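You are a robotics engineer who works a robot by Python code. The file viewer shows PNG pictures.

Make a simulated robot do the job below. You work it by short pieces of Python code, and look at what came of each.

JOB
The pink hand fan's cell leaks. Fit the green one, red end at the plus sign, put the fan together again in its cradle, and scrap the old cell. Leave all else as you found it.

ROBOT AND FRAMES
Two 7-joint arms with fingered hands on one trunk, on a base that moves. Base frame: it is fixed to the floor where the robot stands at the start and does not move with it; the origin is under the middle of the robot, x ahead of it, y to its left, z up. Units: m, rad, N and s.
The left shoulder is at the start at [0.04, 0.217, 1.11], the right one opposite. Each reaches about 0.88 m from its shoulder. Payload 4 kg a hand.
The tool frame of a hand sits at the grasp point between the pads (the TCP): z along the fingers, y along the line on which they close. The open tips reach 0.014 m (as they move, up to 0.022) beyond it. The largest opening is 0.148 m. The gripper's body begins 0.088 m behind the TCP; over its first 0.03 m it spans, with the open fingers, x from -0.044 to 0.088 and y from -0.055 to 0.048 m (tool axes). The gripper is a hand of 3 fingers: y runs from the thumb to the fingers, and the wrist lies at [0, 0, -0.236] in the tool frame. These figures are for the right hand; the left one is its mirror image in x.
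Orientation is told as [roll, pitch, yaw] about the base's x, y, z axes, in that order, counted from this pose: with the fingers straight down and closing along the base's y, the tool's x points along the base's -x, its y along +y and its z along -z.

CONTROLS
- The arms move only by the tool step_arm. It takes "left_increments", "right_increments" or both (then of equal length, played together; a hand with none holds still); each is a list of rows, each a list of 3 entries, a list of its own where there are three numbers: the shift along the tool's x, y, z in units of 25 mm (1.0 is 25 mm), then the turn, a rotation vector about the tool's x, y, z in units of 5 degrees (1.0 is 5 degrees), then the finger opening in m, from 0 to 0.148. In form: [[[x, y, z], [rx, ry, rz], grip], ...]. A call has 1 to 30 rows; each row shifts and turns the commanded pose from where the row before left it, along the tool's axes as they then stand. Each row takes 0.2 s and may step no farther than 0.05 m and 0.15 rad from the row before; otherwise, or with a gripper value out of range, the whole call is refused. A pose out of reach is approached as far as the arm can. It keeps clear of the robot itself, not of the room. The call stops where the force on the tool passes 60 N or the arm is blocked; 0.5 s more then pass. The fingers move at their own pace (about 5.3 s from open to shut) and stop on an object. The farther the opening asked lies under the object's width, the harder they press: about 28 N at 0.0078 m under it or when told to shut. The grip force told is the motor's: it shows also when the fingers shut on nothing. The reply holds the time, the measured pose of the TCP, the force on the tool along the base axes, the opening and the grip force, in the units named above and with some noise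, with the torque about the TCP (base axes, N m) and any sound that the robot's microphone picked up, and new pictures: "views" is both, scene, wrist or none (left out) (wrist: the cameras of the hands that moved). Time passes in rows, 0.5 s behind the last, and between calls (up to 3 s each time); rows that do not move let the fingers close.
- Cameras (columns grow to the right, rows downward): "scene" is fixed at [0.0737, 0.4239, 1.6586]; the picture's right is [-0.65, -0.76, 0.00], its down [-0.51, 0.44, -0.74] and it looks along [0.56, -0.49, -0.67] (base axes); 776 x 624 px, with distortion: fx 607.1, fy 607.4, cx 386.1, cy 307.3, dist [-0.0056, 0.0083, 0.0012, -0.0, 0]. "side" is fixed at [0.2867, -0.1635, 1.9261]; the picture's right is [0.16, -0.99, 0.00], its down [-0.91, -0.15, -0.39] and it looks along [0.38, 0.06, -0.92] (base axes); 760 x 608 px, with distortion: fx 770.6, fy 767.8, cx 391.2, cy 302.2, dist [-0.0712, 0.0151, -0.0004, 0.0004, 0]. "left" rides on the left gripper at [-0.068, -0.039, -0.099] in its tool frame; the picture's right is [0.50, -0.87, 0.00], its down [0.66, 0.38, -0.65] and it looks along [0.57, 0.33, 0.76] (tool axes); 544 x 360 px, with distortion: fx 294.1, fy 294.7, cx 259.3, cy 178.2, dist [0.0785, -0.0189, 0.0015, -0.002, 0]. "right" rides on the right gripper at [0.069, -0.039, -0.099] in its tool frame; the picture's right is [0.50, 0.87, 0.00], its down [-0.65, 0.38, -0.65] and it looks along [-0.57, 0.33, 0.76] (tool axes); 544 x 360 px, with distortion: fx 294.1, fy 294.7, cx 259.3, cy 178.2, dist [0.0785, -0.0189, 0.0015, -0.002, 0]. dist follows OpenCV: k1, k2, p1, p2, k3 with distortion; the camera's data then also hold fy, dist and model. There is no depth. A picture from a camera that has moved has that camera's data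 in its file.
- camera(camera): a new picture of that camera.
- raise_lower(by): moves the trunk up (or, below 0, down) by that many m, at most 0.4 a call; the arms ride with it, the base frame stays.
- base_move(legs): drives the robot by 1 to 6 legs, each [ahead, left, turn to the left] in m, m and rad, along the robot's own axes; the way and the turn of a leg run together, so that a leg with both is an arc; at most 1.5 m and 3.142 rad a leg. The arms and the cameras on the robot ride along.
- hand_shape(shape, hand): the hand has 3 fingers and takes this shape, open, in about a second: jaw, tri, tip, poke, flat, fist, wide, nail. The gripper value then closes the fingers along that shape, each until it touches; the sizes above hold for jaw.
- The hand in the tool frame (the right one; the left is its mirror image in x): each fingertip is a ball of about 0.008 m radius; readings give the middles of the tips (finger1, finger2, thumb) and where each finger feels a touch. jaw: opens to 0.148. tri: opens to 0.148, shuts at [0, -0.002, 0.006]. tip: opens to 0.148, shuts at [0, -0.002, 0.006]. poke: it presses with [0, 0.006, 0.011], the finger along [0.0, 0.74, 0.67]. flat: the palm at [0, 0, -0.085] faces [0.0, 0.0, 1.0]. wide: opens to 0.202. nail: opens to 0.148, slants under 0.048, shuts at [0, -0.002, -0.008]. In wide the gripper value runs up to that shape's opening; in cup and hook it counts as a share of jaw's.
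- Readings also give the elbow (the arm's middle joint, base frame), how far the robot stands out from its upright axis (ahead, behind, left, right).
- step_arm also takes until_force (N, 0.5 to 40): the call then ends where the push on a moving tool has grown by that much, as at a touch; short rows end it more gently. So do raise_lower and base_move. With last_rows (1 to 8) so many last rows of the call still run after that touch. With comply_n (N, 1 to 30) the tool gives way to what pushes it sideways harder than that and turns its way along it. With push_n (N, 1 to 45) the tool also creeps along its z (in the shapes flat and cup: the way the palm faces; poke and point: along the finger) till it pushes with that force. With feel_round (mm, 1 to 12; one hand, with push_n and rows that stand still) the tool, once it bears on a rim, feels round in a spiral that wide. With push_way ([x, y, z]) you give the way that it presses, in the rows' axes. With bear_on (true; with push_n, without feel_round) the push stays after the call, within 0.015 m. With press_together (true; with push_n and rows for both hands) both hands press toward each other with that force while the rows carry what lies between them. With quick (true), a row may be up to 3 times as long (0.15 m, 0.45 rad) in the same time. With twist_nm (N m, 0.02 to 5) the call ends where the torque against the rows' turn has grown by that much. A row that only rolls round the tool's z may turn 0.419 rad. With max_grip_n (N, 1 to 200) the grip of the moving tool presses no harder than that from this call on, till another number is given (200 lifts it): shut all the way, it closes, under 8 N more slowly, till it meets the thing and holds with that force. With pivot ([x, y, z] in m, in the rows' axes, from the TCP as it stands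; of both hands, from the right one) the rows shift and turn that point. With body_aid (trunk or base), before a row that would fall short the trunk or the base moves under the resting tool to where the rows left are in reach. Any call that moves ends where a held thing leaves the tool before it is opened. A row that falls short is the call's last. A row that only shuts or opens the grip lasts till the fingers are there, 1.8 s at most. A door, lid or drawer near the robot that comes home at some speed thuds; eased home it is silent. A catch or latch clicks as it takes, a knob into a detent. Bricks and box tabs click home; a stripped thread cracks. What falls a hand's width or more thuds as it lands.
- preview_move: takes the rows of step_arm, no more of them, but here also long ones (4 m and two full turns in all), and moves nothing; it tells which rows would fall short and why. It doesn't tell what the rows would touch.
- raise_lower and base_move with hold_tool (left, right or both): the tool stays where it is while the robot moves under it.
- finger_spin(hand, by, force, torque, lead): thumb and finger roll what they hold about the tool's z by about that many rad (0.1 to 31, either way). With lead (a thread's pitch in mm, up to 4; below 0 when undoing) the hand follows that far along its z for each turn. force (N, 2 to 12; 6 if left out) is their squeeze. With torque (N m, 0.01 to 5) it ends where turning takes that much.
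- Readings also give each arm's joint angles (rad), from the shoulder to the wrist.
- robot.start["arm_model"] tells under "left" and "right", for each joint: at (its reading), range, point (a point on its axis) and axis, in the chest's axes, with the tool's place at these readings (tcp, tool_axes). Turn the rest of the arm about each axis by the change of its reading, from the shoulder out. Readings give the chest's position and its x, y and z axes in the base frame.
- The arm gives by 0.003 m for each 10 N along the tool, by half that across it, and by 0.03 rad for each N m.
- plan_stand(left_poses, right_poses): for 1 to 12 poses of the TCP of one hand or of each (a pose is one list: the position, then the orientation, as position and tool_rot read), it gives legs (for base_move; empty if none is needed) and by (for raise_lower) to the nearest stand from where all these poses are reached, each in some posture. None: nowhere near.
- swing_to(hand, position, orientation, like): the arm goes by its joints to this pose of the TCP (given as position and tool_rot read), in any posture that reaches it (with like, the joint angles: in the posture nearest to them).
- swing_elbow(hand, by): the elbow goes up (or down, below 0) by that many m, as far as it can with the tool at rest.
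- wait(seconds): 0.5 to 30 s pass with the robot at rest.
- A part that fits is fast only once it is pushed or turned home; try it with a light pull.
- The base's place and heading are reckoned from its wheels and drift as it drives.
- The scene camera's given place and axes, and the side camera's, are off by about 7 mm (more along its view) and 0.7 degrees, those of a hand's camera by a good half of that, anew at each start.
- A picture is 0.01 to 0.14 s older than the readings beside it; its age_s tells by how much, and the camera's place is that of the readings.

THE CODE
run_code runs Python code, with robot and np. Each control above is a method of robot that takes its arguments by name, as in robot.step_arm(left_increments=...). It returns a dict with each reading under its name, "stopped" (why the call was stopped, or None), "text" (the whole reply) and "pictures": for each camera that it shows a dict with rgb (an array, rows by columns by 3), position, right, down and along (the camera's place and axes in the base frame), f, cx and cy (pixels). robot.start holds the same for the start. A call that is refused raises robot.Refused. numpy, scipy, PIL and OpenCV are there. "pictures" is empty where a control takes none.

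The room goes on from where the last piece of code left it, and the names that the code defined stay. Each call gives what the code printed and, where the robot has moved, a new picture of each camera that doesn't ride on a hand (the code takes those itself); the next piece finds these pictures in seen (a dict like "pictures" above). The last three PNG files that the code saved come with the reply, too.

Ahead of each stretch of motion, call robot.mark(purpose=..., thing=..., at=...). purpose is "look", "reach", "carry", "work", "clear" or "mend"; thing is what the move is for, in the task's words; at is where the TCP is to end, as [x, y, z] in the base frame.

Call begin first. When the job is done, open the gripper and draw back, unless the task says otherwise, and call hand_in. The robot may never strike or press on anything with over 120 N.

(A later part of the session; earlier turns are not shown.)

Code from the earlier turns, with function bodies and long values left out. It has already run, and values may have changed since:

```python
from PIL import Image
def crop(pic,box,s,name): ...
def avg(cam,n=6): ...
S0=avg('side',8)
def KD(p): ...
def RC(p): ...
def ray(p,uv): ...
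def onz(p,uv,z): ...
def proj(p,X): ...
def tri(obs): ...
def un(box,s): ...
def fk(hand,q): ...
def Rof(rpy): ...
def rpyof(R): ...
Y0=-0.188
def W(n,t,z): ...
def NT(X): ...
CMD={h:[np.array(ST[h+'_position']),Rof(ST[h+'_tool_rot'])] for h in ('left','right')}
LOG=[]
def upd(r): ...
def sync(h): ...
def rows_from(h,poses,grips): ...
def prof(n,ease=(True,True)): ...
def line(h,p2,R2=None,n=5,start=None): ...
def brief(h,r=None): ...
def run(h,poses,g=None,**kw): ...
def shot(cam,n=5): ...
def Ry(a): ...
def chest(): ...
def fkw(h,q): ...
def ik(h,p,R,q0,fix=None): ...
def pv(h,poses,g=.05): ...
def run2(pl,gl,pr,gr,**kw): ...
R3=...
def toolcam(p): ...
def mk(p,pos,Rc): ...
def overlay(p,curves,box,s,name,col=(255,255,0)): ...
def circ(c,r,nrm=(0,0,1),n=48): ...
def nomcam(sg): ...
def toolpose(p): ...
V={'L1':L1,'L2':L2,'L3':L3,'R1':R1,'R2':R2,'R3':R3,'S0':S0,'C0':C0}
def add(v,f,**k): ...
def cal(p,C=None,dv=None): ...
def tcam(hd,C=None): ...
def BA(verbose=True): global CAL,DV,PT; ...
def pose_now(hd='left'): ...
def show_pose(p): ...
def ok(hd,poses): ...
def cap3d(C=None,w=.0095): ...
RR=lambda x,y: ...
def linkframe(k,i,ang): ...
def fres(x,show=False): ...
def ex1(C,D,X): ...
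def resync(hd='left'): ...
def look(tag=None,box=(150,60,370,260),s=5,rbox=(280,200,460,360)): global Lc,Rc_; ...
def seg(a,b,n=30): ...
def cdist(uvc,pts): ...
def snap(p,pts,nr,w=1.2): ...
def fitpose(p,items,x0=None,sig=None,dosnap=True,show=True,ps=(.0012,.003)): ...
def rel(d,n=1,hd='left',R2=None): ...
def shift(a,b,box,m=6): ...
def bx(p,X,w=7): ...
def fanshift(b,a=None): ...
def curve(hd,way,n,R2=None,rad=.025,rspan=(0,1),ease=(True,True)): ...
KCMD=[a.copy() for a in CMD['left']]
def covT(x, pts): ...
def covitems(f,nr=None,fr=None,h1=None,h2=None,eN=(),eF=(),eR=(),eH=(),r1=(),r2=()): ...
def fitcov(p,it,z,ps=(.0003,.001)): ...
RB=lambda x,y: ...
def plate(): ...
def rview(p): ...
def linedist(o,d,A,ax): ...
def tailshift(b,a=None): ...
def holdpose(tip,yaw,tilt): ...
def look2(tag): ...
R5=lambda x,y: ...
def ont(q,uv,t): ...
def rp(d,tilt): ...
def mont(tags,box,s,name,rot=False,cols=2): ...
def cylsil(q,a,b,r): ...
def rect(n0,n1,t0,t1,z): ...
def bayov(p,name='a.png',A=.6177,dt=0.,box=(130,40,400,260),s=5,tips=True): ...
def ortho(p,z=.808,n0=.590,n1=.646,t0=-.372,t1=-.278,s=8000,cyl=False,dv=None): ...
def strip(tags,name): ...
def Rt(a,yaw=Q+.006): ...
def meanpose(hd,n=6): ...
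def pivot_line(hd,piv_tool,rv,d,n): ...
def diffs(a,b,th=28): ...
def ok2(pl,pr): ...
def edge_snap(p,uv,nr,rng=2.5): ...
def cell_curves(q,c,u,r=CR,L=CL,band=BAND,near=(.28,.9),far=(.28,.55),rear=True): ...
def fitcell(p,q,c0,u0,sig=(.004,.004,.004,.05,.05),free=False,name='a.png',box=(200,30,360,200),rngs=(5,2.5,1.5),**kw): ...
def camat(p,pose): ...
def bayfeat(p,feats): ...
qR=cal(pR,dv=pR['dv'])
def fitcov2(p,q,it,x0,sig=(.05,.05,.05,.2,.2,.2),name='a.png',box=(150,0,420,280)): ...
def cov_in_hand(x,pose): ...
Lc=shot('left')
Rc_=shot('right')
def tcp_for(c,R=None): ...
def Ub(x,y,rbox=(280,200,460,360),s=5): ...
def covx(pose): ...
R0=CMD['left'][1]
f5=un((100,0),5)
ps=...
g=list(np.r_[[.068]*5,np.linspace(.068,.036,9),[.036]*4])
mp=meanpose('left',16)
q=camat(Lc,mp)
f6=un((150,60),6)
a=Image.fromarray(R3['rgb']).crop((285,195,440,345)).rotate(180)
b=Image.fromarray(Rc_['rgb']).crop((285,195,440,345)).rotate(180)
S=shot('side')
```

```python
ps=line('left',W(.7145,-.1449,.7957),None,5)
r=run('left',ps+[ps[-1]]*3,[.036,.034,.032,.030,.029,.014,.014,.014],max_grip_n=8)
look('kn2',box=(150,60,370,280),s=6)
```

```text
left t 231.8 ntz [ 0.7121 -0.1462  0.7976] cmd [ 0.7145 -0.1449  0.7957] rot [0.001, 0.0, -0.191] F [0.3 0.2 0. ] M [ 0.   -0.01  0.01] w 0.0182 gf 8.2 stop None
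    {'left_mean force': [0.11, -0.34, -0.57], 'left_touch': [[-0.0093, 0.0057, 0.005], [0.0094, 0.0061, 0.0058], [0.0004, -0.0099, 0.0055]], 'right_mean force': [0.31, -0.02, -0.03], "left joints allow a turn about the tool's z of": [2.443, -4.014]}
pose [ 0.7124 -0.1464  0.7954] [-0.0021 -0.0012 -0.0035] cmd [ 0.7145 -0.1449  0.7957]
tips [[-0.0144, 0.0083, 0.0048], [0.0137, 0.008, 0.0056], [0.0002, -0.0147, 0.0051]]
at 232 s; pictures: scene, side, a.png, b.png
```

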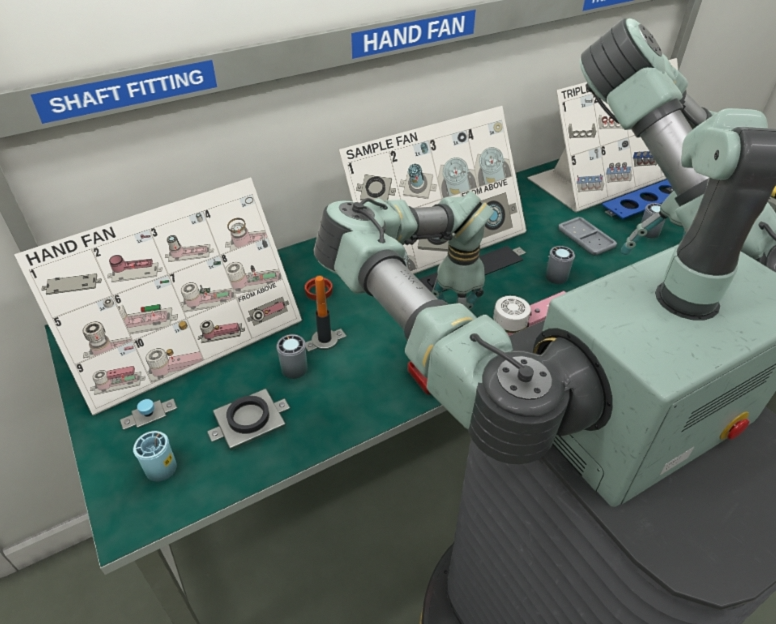

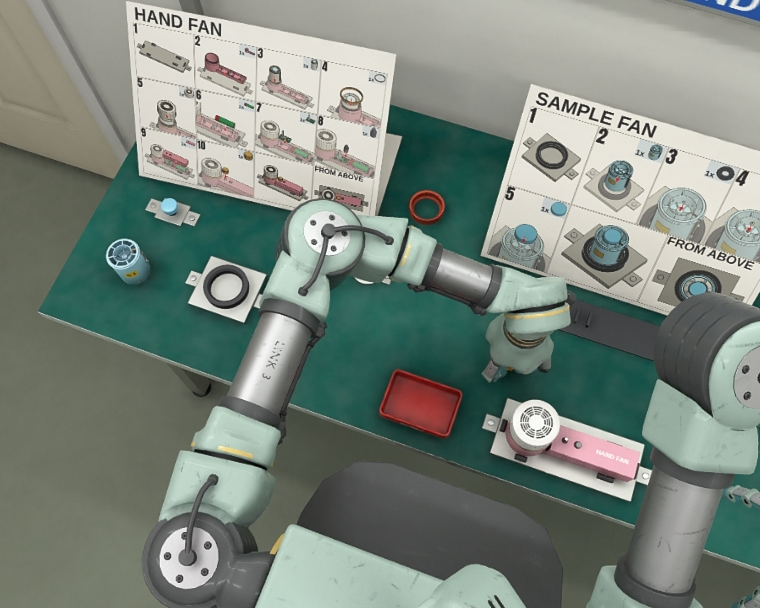

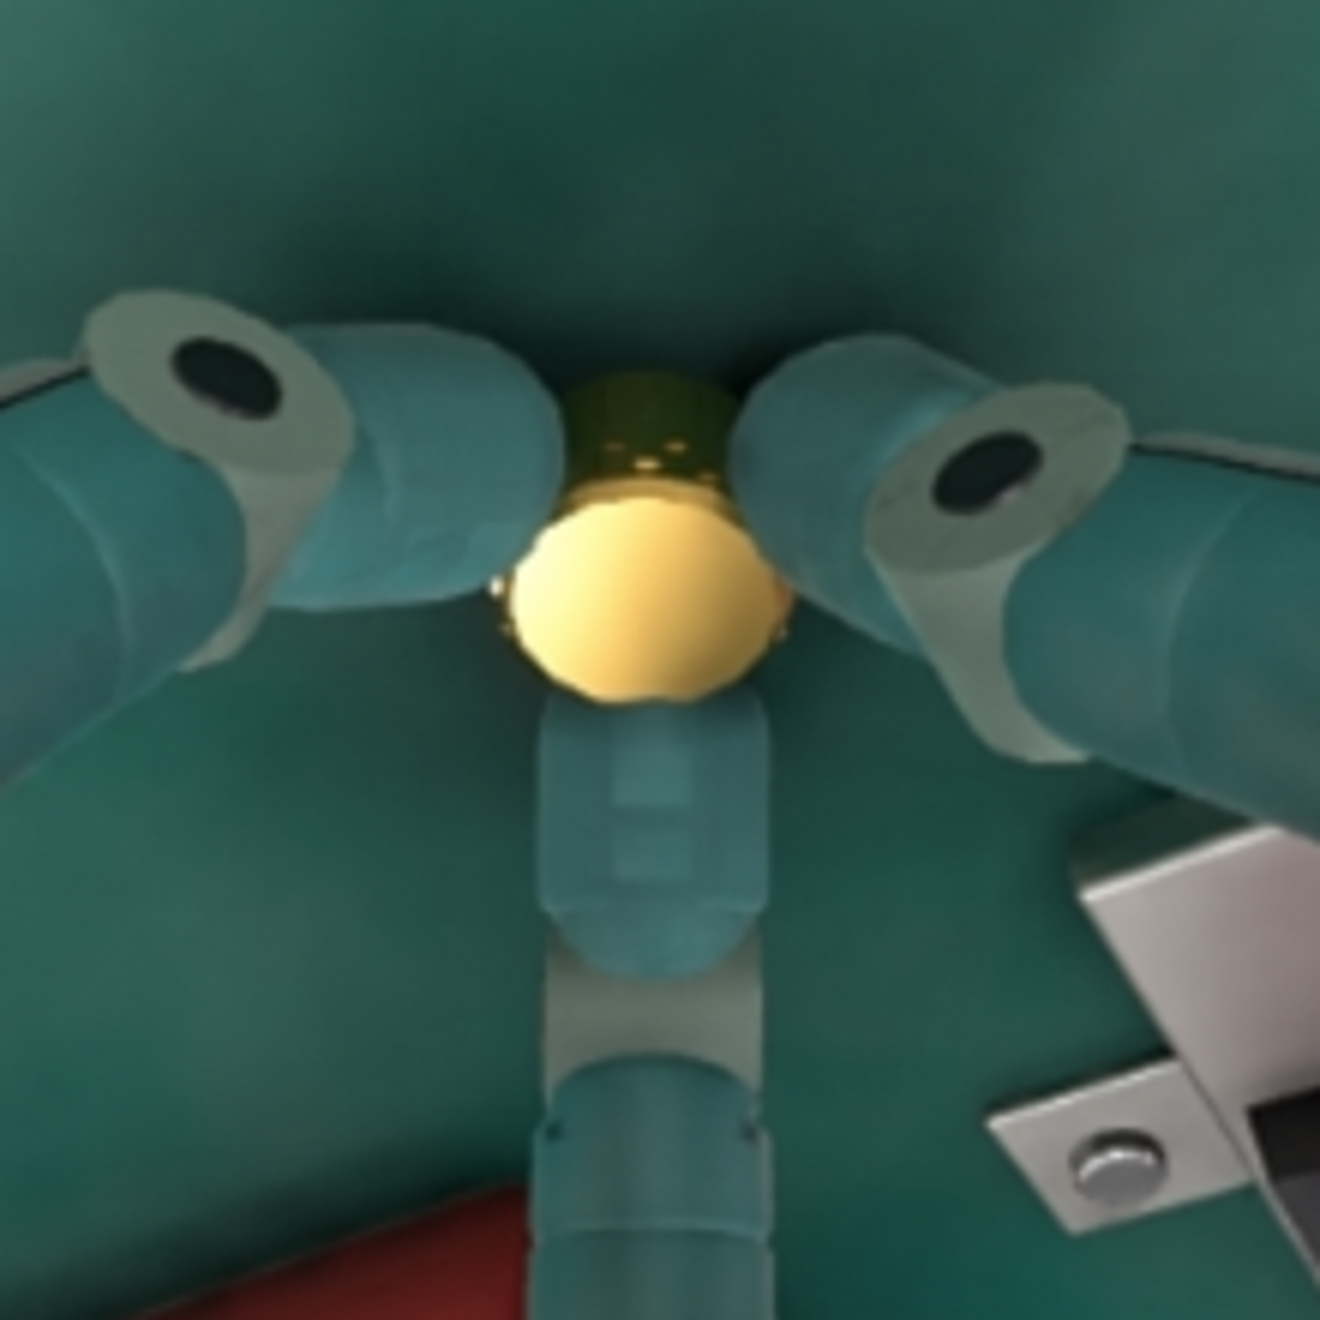

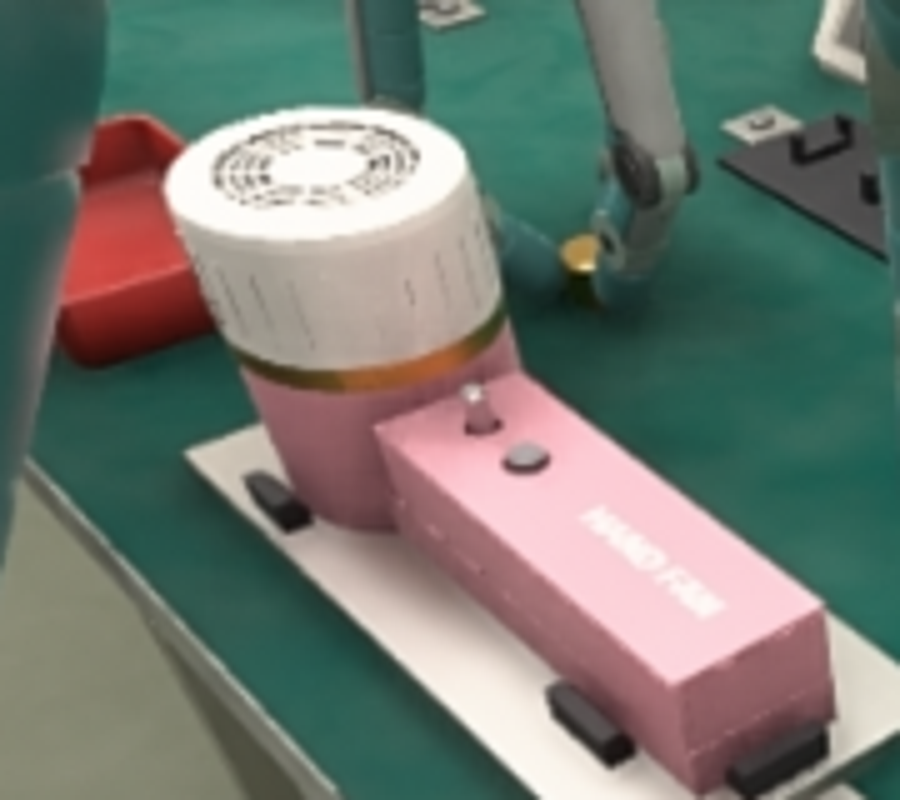

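```python
robot.mark(purpose='carry',thing='knob of the pink hand fan',at=list(W(.618,-.2535,.841)))
ps=ok('left',curve('left',[W(.7145,-.148,.85),W(.68,-.24,.89),W(.619,-.258,.89),W(.6187,-.2540,.858)],16,None,rad=.03))
r=run('left',ps)
look('kn3',box=(150,60,370,280),s=6)
```

```text
left t 235.6 ntz [ 0.6168 -0.2539  0.8584] cmd [ 0.6187 -0.254   0.858 ] rot [0.001, 0.0, -0.191] F [ 0.3 -0.3 -0.8] M [-0.    0.02 -0.01] w 0.0182 gf 8.0 stop None
    {'left_touch': [[-0.0088, 0.0051, 0.0048], [0.0091, 0.0072, 0.0055], [-0.0002, -0.0096, 0.0058]], "left joints allow a turn about the tool's z of": [2.793, -3.84]}
pose [ 0.6186 -0.2547  0.8587] [-0.0007 -0.0026 -0.001 ] cmd [ 0.6187 -0.254   0.858 ]
tips [[-0.0144, 0.0083, 0.0048], [0.0137, 0.008, 0.0056], [0.0002, -0.0147, 0.0051]]
at 236 s; pictures: scene, side, a.png, b.png
```

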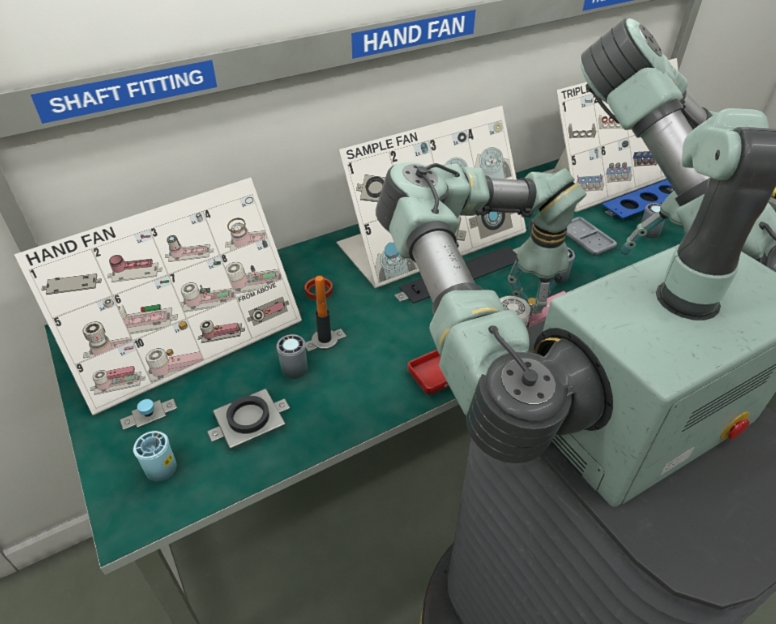

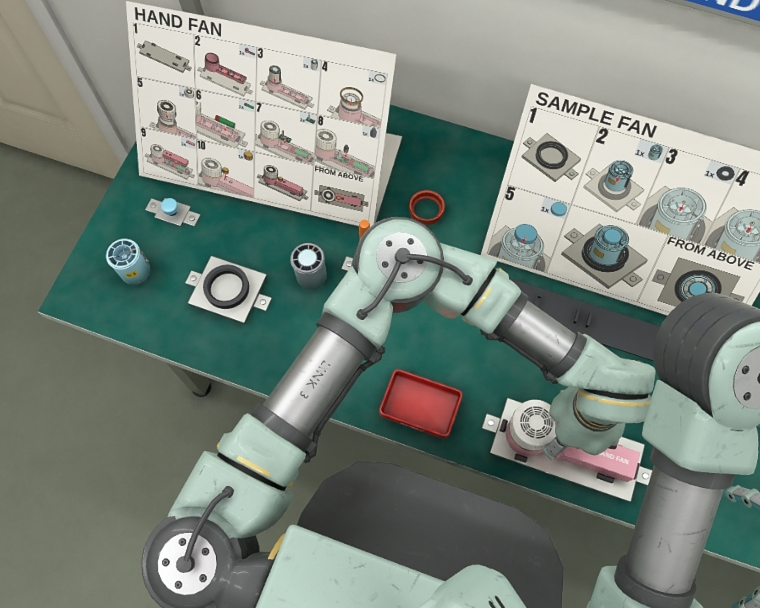

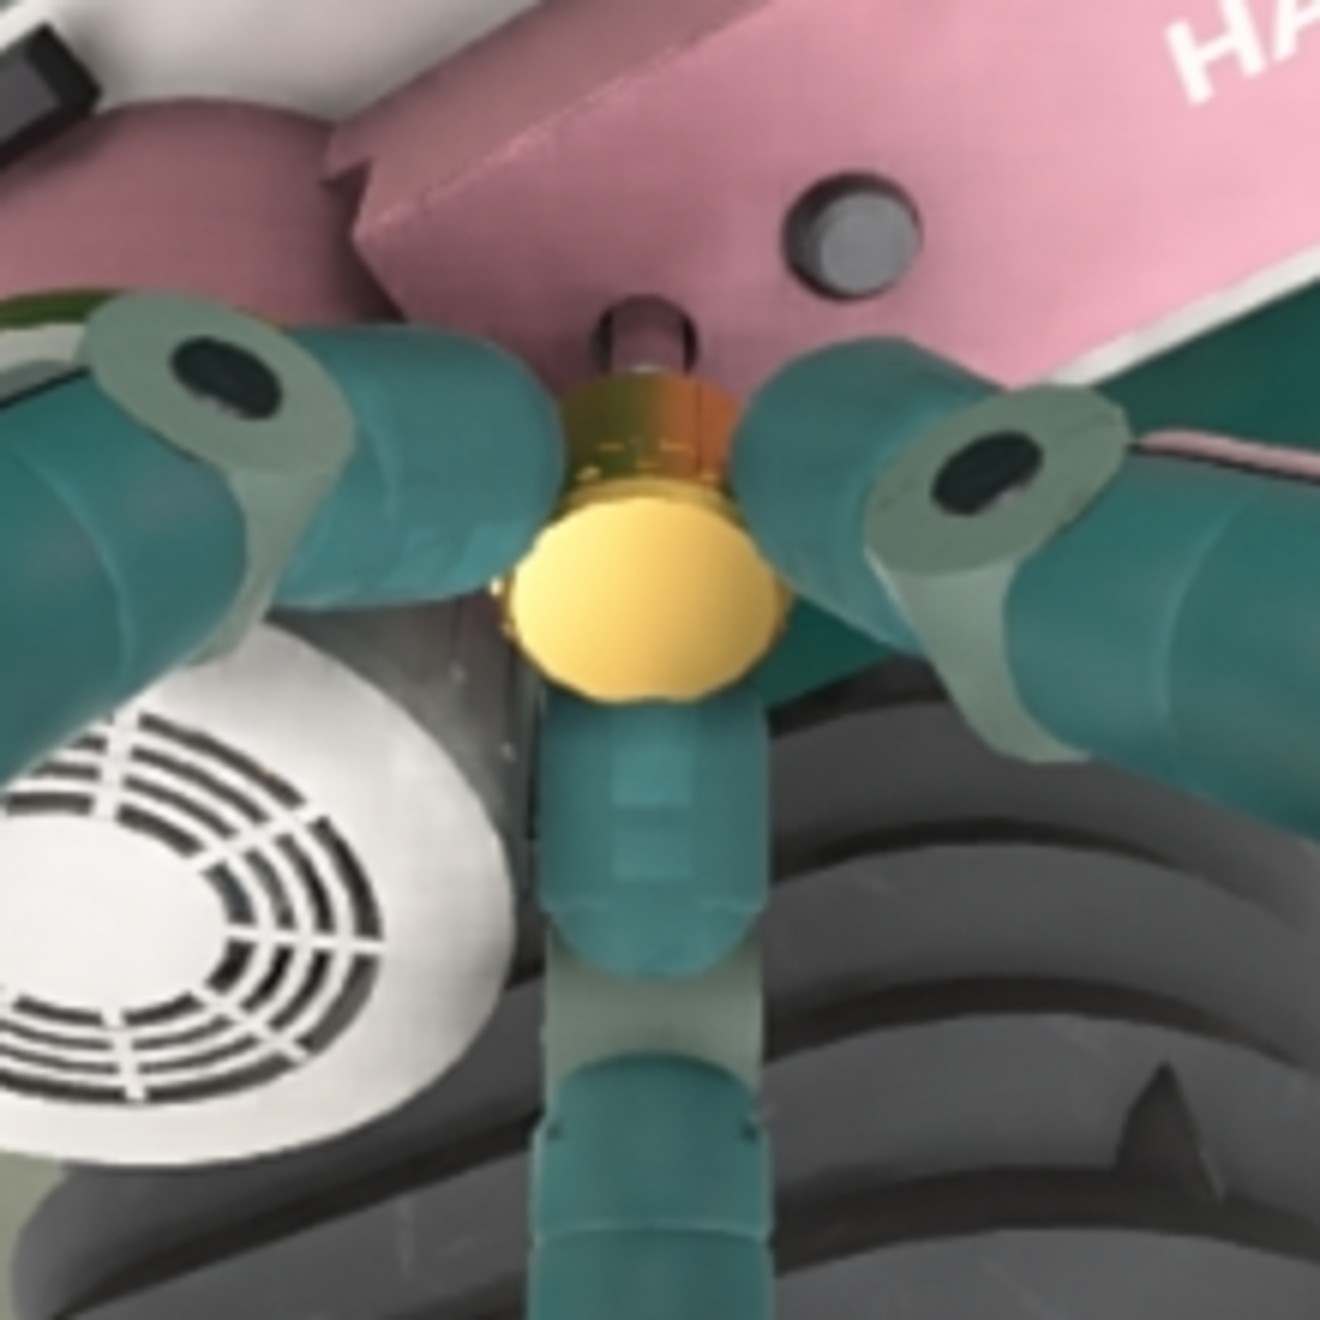

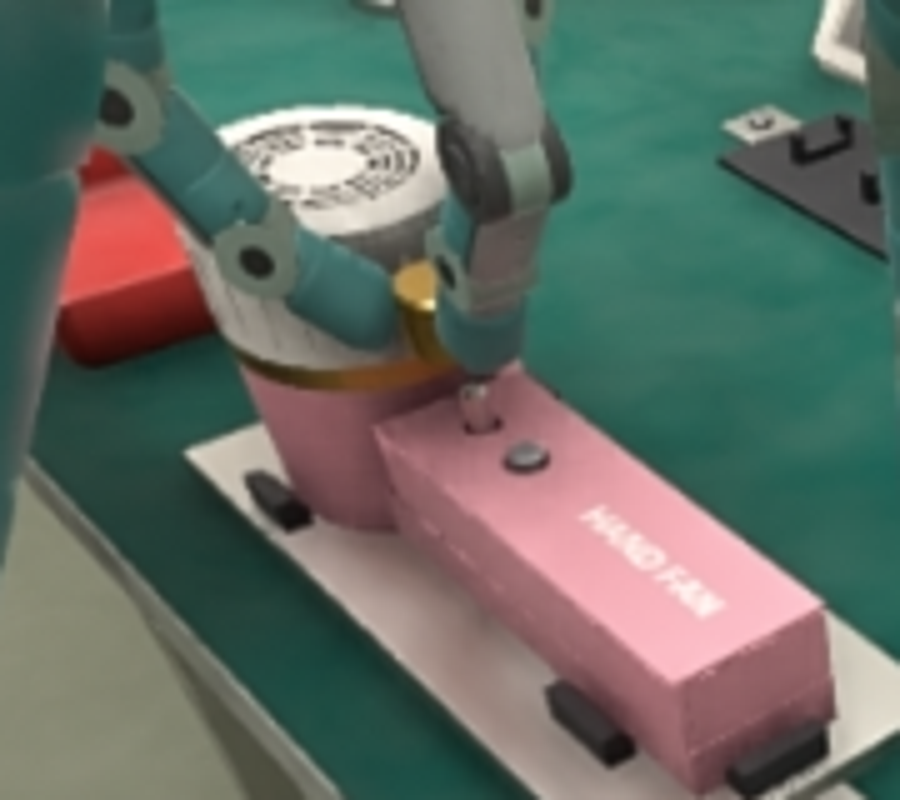

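```python
q=camat(Lc,CMD['left']);f6=un((150,60),6)
crop(Lc,(100,0,544,260),3,'c.png')
for z in (.8193,.8203,.8213):
    a=NT(onz(q,f6(645,351),z));b=NT(onz(q,f6(851,235),z));c_=NT(onz(q,f6(353,236),z));e=NT(onz(q,f6(770,0),z));g_=NT(onz(q,f6(1300,257),z));h_=NT(onz(q,f6(1040,378),z))
    print(z,'h1',a,'h2',b,'d',np.linalg.norm(a-b),'corner',c_,'far',e,'near',g_,h_,'w',(c_[0]+e[0]-g_[0]-h_[0])/2)
for dz in (.004,.005,.006):
    z=.858-dz
    print(dz,'knob',NT(onz(q,f6(647,601),z)),'dia',np.linalg.norm(onz(q,f6(509,600),z)-onz(q,f6(785,600),z)))
overlay(q,[circ(W(.6187,-.254,.8203),.0045),circ(W(.6187,-.254,.853),.0100),circ(W(.6187,-.254,.840),.011),circ(W(.6187,-.254,.829),.003)],(215,85,305,185),13,'a.png')
overlay(cal(Rc_,dv=np.zeros(6))|{k:qR[k] for k in ('position','right','down','along')},[circ(W(.618,-.2533,.8203),.0045),circ(W(.618,-.2533,.853),.0100),circ(W(.618,-.2533,.840),.011),circ(W(.618,-.2533,.829),.003)],(340,255,400,320),16,'b.png')
Image.open('b.png').rotate(180).save('b.png')
```

```text
0.8193 h1 [ 0.6178 -0.2523  0.8193] h2 [ 0.6186 -0.2725  0.8193] d 0.02016161564504932 corner [ 0.6388 -0.2366  0.8193] far [ 0.6386 -0.2752  0.8193] near [ 0.5983 -0.3038  0.8193] [ 0.5983 -0.2811  0.8193] w 0.04043172803002615
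0.8203 h1 [ 0.6183 -0.2526  0.8203] h2 [ 0.6191 -0.2726  0.8203] d 0.020013940651646703 corner [ 0.6391 -0.237   0.8203] far [ 0.639  -0.2753  0.8203] near [ 0.5989 -0.3037  0.8203] [ 0.5989 -0.2812  0.8203] w 0.04013558335217865
0.8213 h1 [ 0.6187 -0.2529  0.8213] h2 [ 0.6196 -0.2728  0.8213] d 0.019866265658244026 corner [ 0.6394 -0.2374  0.8213] far [ 0.6393 -0.2755  0.8213] near [ 0.5995 -0.3036  0.8213] [ 0.5996 -0.2812  0.8213] w 0.039839438674330874
0.004 knob [ 0.617  -0.2523  0.854 ] dia 0.019976481935113765
0.005 knob [ 0.6164 -0.2519  0.853 ] dia 0.02017266264161516
0.006 knob [ 0.6157 -0.2515  0.852 ] dia 0.020368843348116516
at 236 s; pictures: c.png, a.png, b.png
```

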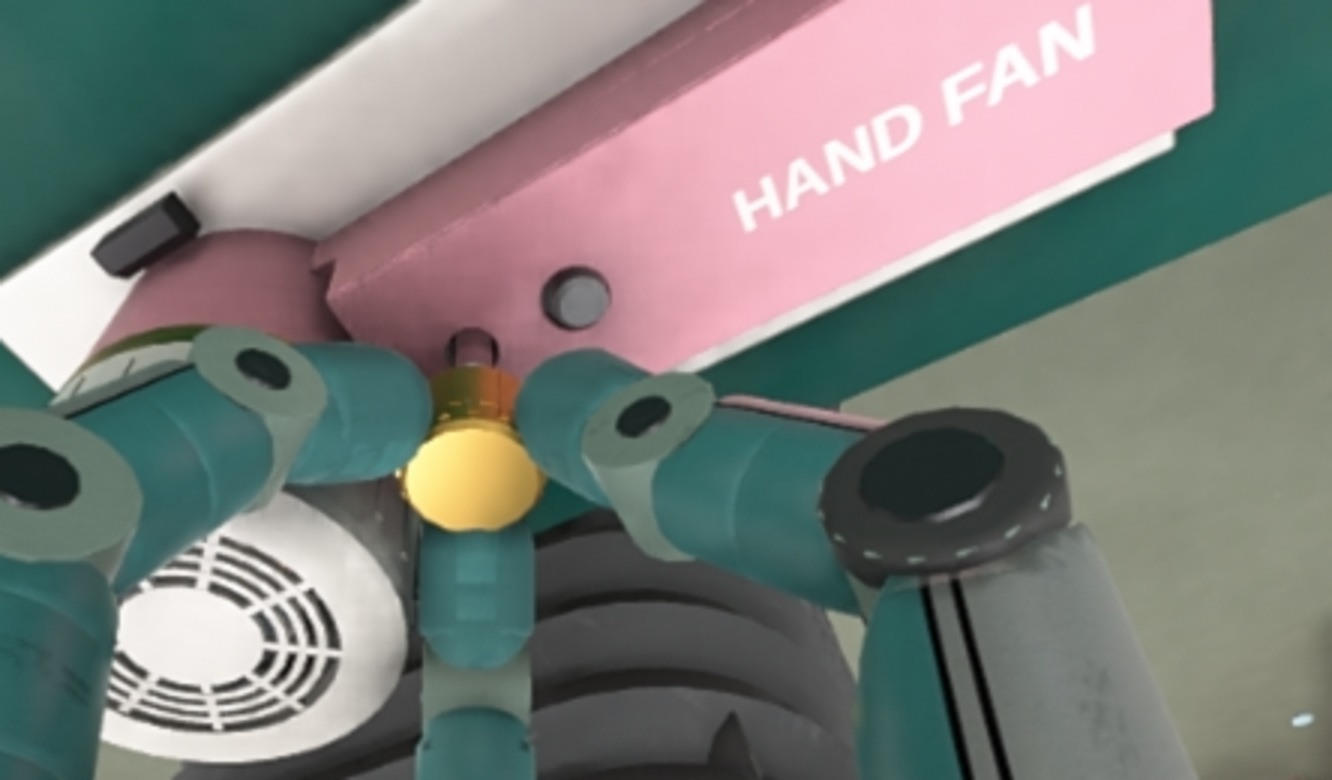

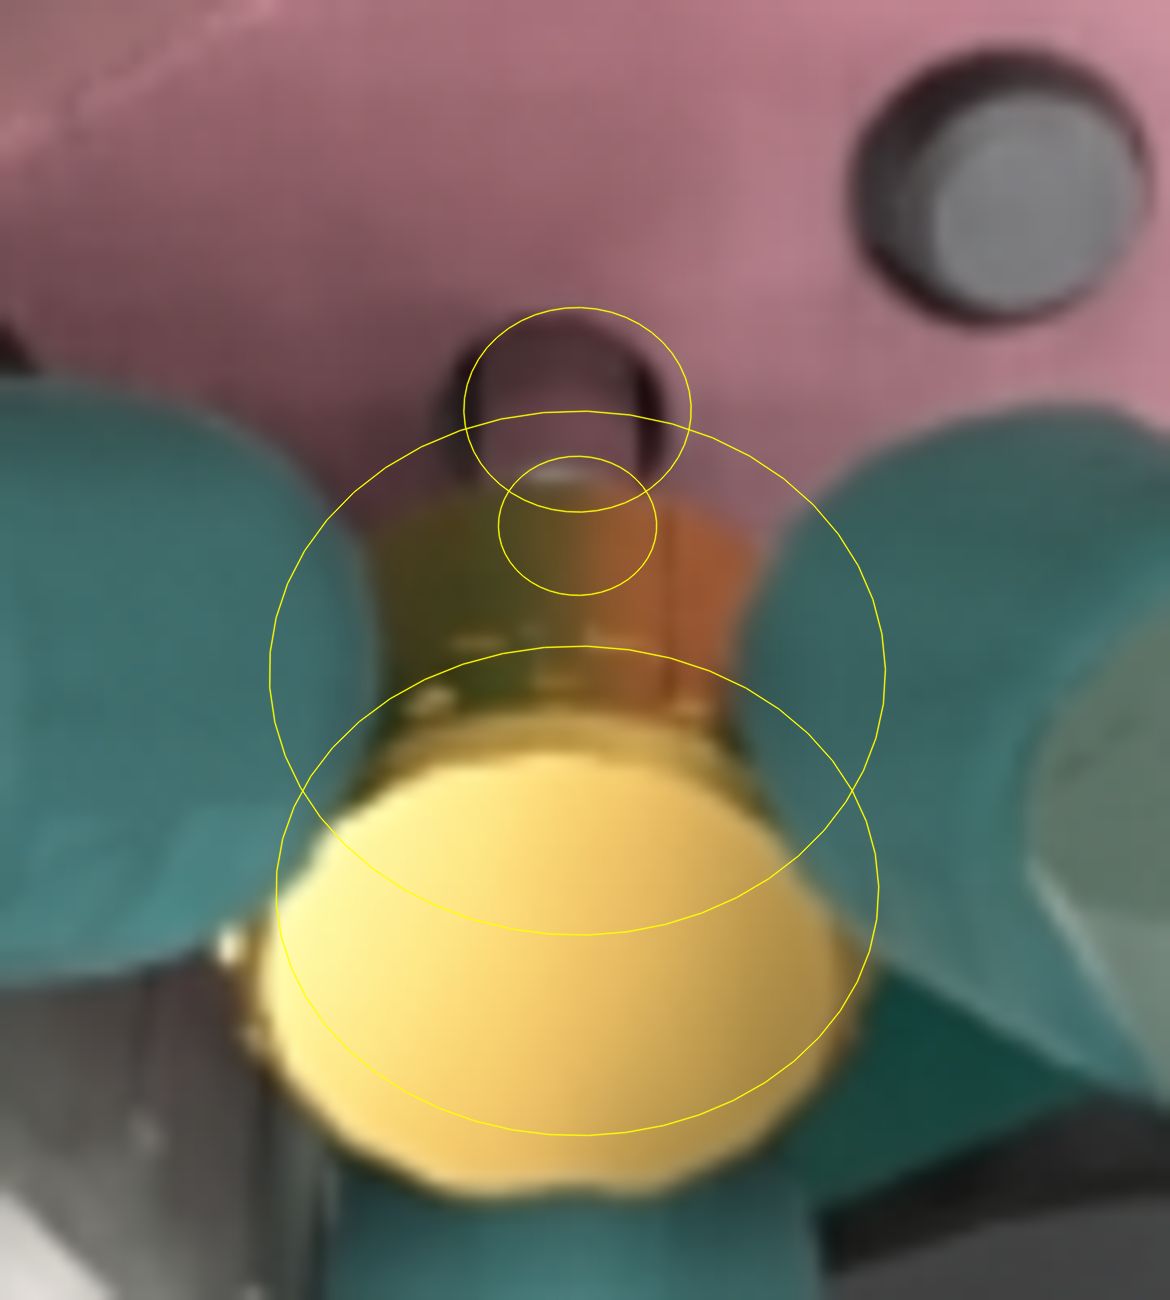

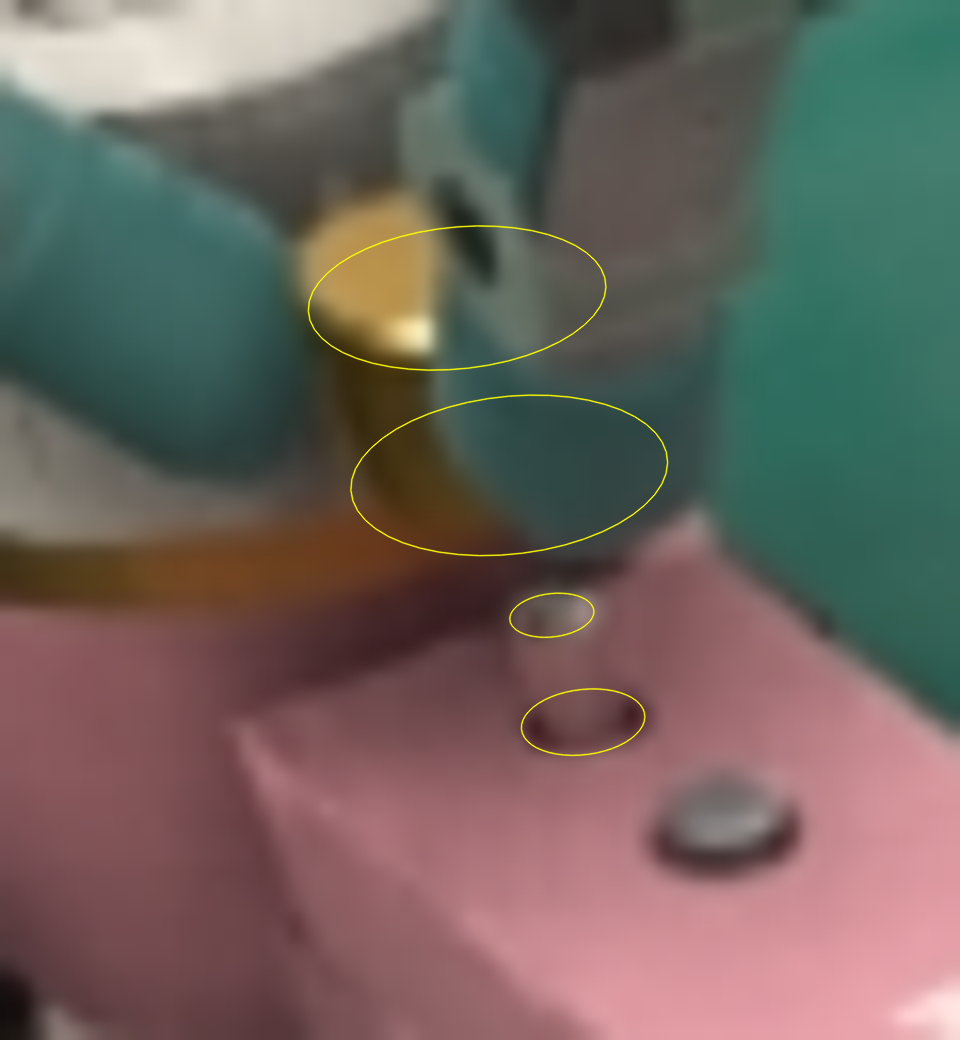

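```python
R0=CMD['left'][1]
ps=[(W(.6189,-.2538,z_),R0) for z_ in (.856,.852,.848,.8455,.844,.8425,.8413,.8406,.8406,.8406)]
r=run('left',ps,until_force=2.5)
look('kn4',box=(150,60,370,280),s=6)
```

```text
left t 238.2 ntz [ 0.619  -0.2545  0.8419] cmd [ 0.6189 -0.2538  0.8406] rot [0.001, 0.0, -0.191] F [0.4 0.2 0.2] M [-0.04  0.02 -0.01] w 0.0182 gf 8.0 stop None
    {'left_mean force': [-0.15, 0.24, -0.01], 'left_touch': [[-0.0092, 0.005, 0.005], [0.0086, 0.0055, 0.0064], [0.0004, -0.0104, 0.0059]], 'right_mean force': [-0.1, -0.09, 0.18], "left joints allow a turn about the tool's z of": [2.793, -3.84]}
pose [ 0.6168 -0.2533  0.8403] [-0.0008 -0.0015 -0.0016] cmd [ 0.6189 -0.2538  0.8406]
tips [[-0.0143, 0.0067, 0.0045], [0.0132, 0.0076, 0.0058], [-0.0003, -0.0154, 0.0052]]
at 238 s; pictures: scene, side, a.png, b.png
```

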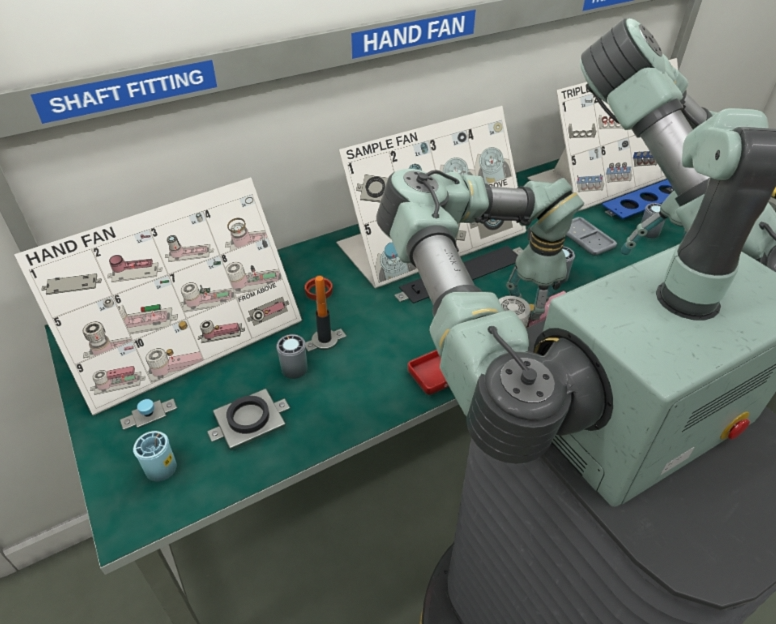

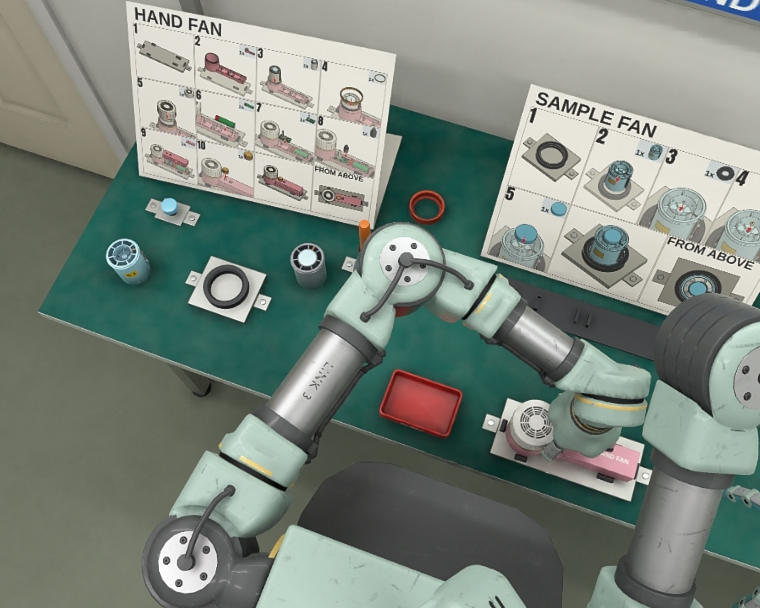

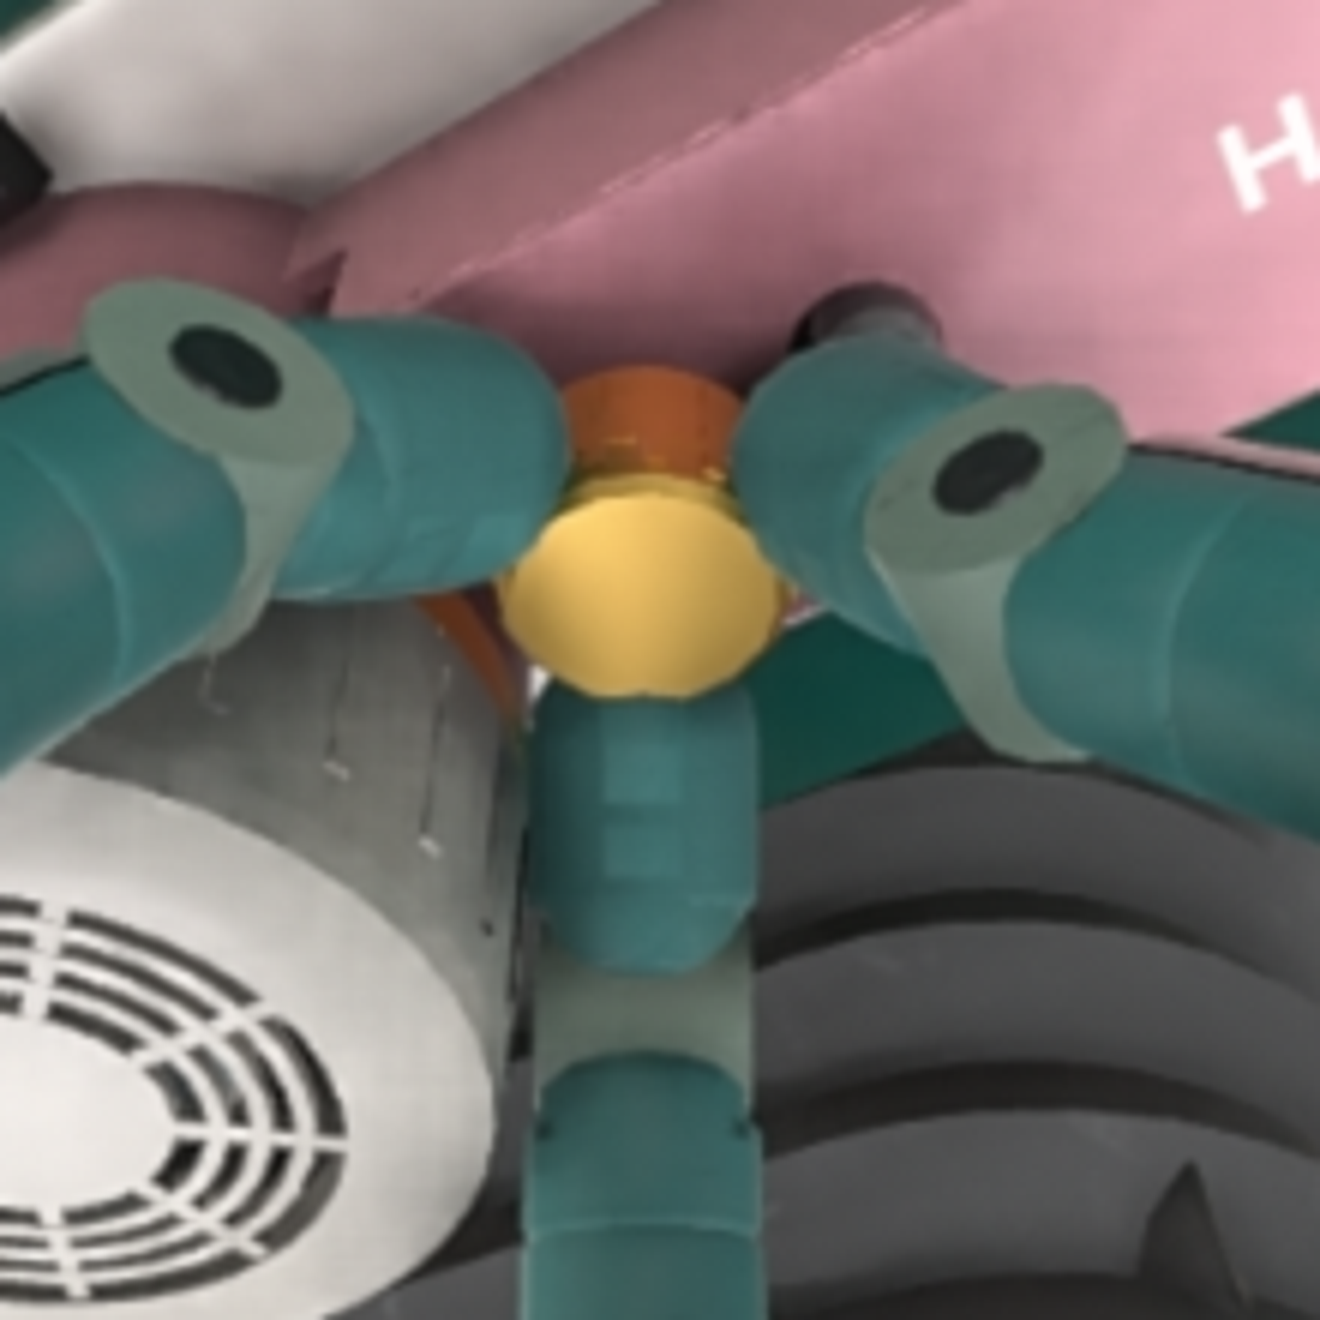

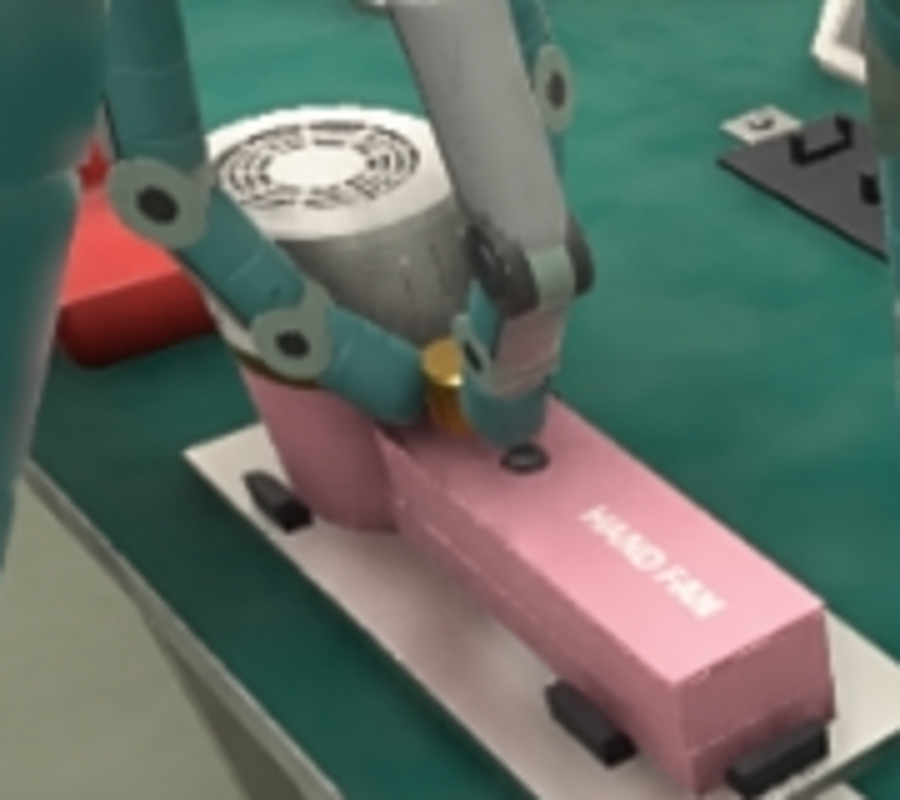

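```python
def rcam(p): return dict(qR,rgb=p['rgb'])
overlay(rcam(Rc_),[circ(W(.618,-.2533,.8345),.0100),circ(W(.618,-.2533,.8215),.011),circ(W(.618,-.2733,.8226),.004),[W(.618,-.2538-.0154,.8406-.0135)]],(340,255,400,320),16,'b.png')
a=np.array(Image.open('b.png').rotate(180))
b=np.array(Image.fromarray(Rc_['rgb']).crop((340,255,400,320)).resize((960,1040),Image.BICUBIC).rotate(180))
Image.fromarray(np.hstack([a,b])).resize((1536,832)).save('b.png')
print([(k,v['st'].get('time')) for k,v in V.items() if isinstance(v,dict) and 'st' in v][:50])
```

```text
[('L1', None), ('L2', 7.3), ('L3', 10.3), ('R1', None), ('R2', 7.3), ('R3', 10.3), ('L4', 12.1), ('R4', 12.1), ('L5', 14.8), ('L5r', 14.8), ('L6', 16.6), ('L6r', 16.6), ('L7', 18.2), ('L7r', 18.2), ('L8', 19.6), ('L8r', 19.6), ('L9', 22.6), ('L9r', 22.6), ('L10', 25.6), ('L10r', 25.6), ('L11', 29.3), ('L11r', 29.3), ('L12', 32.7), ('L12r', 32.7), ('L13', 34.5), ('L13r', 34.5), ('L14', 37.1), ('L14r', 37.1), ('L15', 39.3), ('L15r', 39.3), ('L16', 41.0), ('L16r', 41.0), ('L17', 42.4), ('L17r', 42.4), ('L18', 45.4), ('L18r', 45.4), ('L19', 47.2), ('L19r', 47.2), ('L20', 48.8), ('L21', 51.3), ('L21r', 51.3), ('L22', 54.0), ('L22r', 54.0), ('L23', 56.7), ('L23r', 56.7), ('L24', 58.2), ('L24r', 58.2), ('L25', 60.1), ('L25r', 60.1), ('L26', 65.9)]
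at 238 s; pictures: b.png
```

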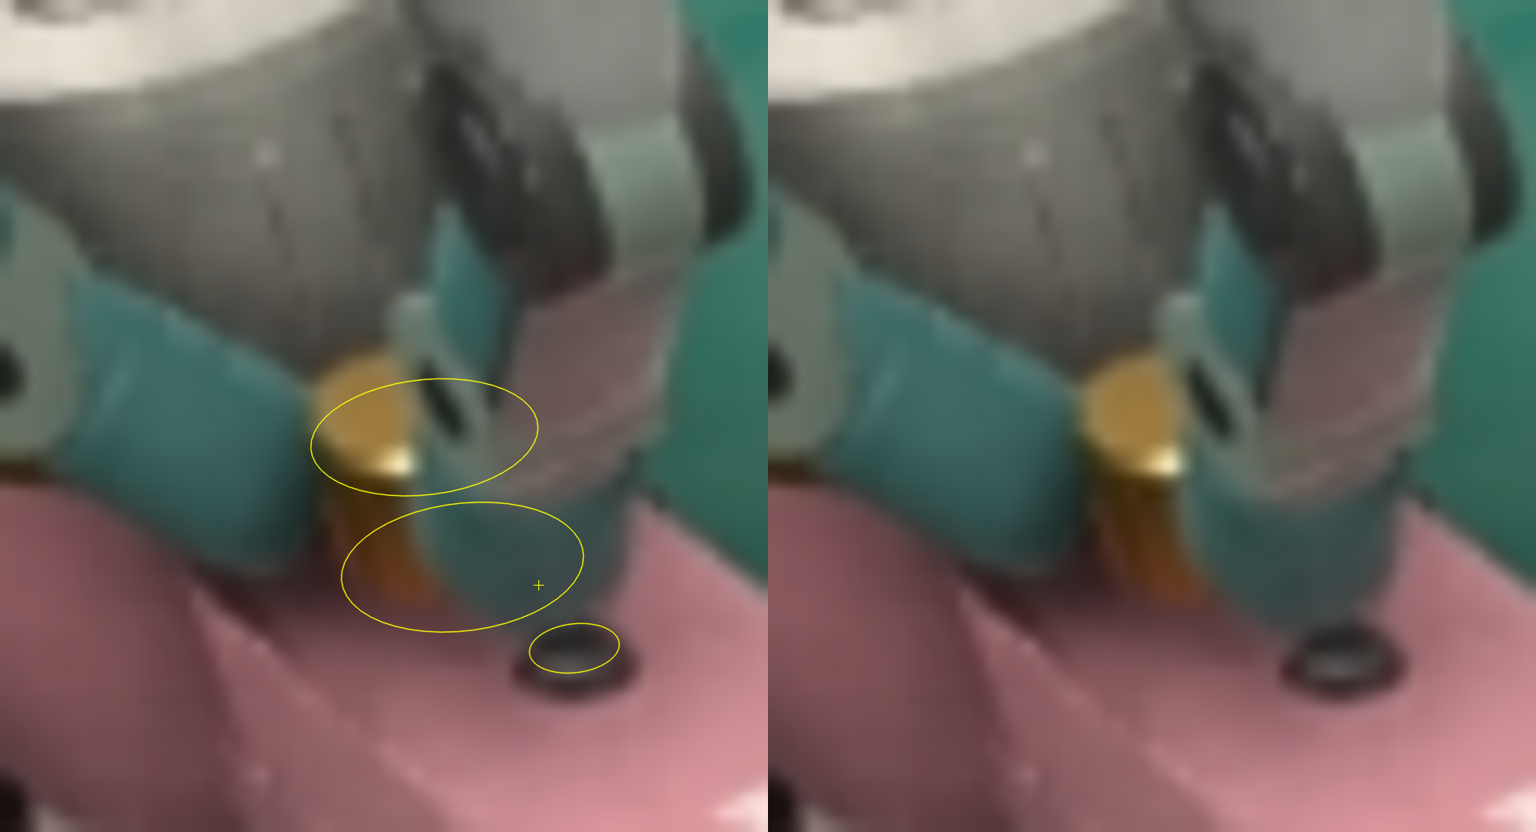

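```python
def rr(p,box=(335,250,400,320),s=8): return np.array(Image.fromarray(p['rgb']).crop(box).resize(((box[2]-box[0])*s,(box[3]-box[1])*s),Image.BICUBIC).rotate(180))
Image.fromarray(np.vstack([np.hstack([rr(V[k]) for k in ('R4','L5r','L6r')]),np.hstack([rr(V[k]) for k in ('L7r','L8r','kn4r')])])).save('b.png')
def ll(p,box=(190,70,330,200),s=3.7): return np.array(Image.fromarray(p['rgb']).crop(box).resize((int((box[2]-box[0])*s),int((box[3]-box[1])*s)),Image.BICUBIC))
Image.fromarray(np.vstack([np.hstack([ll(V[k]) for k in ('L4','L5','L6')]),np.hstack([ll(V[k]) for k in ('L7','L8','kn4')])])).save('a.png')
for e in LOG[3:7]: print(e['time'],e['left_fingertips'],e.get('left_touch'))
```

```text
14.8 [[-0.0183, 0.0112, 0.0052], [0.0199, 0.0116, 0.0055], [-0.0004, -0.0233, 0.006]] None
16.6 [[-0.0149, 0.0076, 0.005], [0.0128, 0.0057, 0.0041], [0.0002, -0.0181, 0.0066]] [[-0.0098, 0.0059, 0.0058], [0.0098, 0.0046, 0.0042], [-0.0023, -0.019, 0.0138]]
18.2 [[-0.015, 0.0079, 0.0049], [0.0128, 0.0057, 0.0041], [-0.0005, -0.0142, 0.0045]] [[-0.0099, 0.0078, 0.0048], [0.0082, 0.0045, 0.0031], [-0.0009, -0.009, 0.0039]]
19.6 [[-0.0138, 0.0079, 0.0041], [0.0104, 0.0107, 0.0044], [0.0002, -0.0122, 0.0035]] [[-0.0119, 0.0072, 0.0029], [0.0063, 0.0078, 0.004], [-0.0009, -0.007, 0.0039]]
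at 238 s; pictures: b.png, a.png
```

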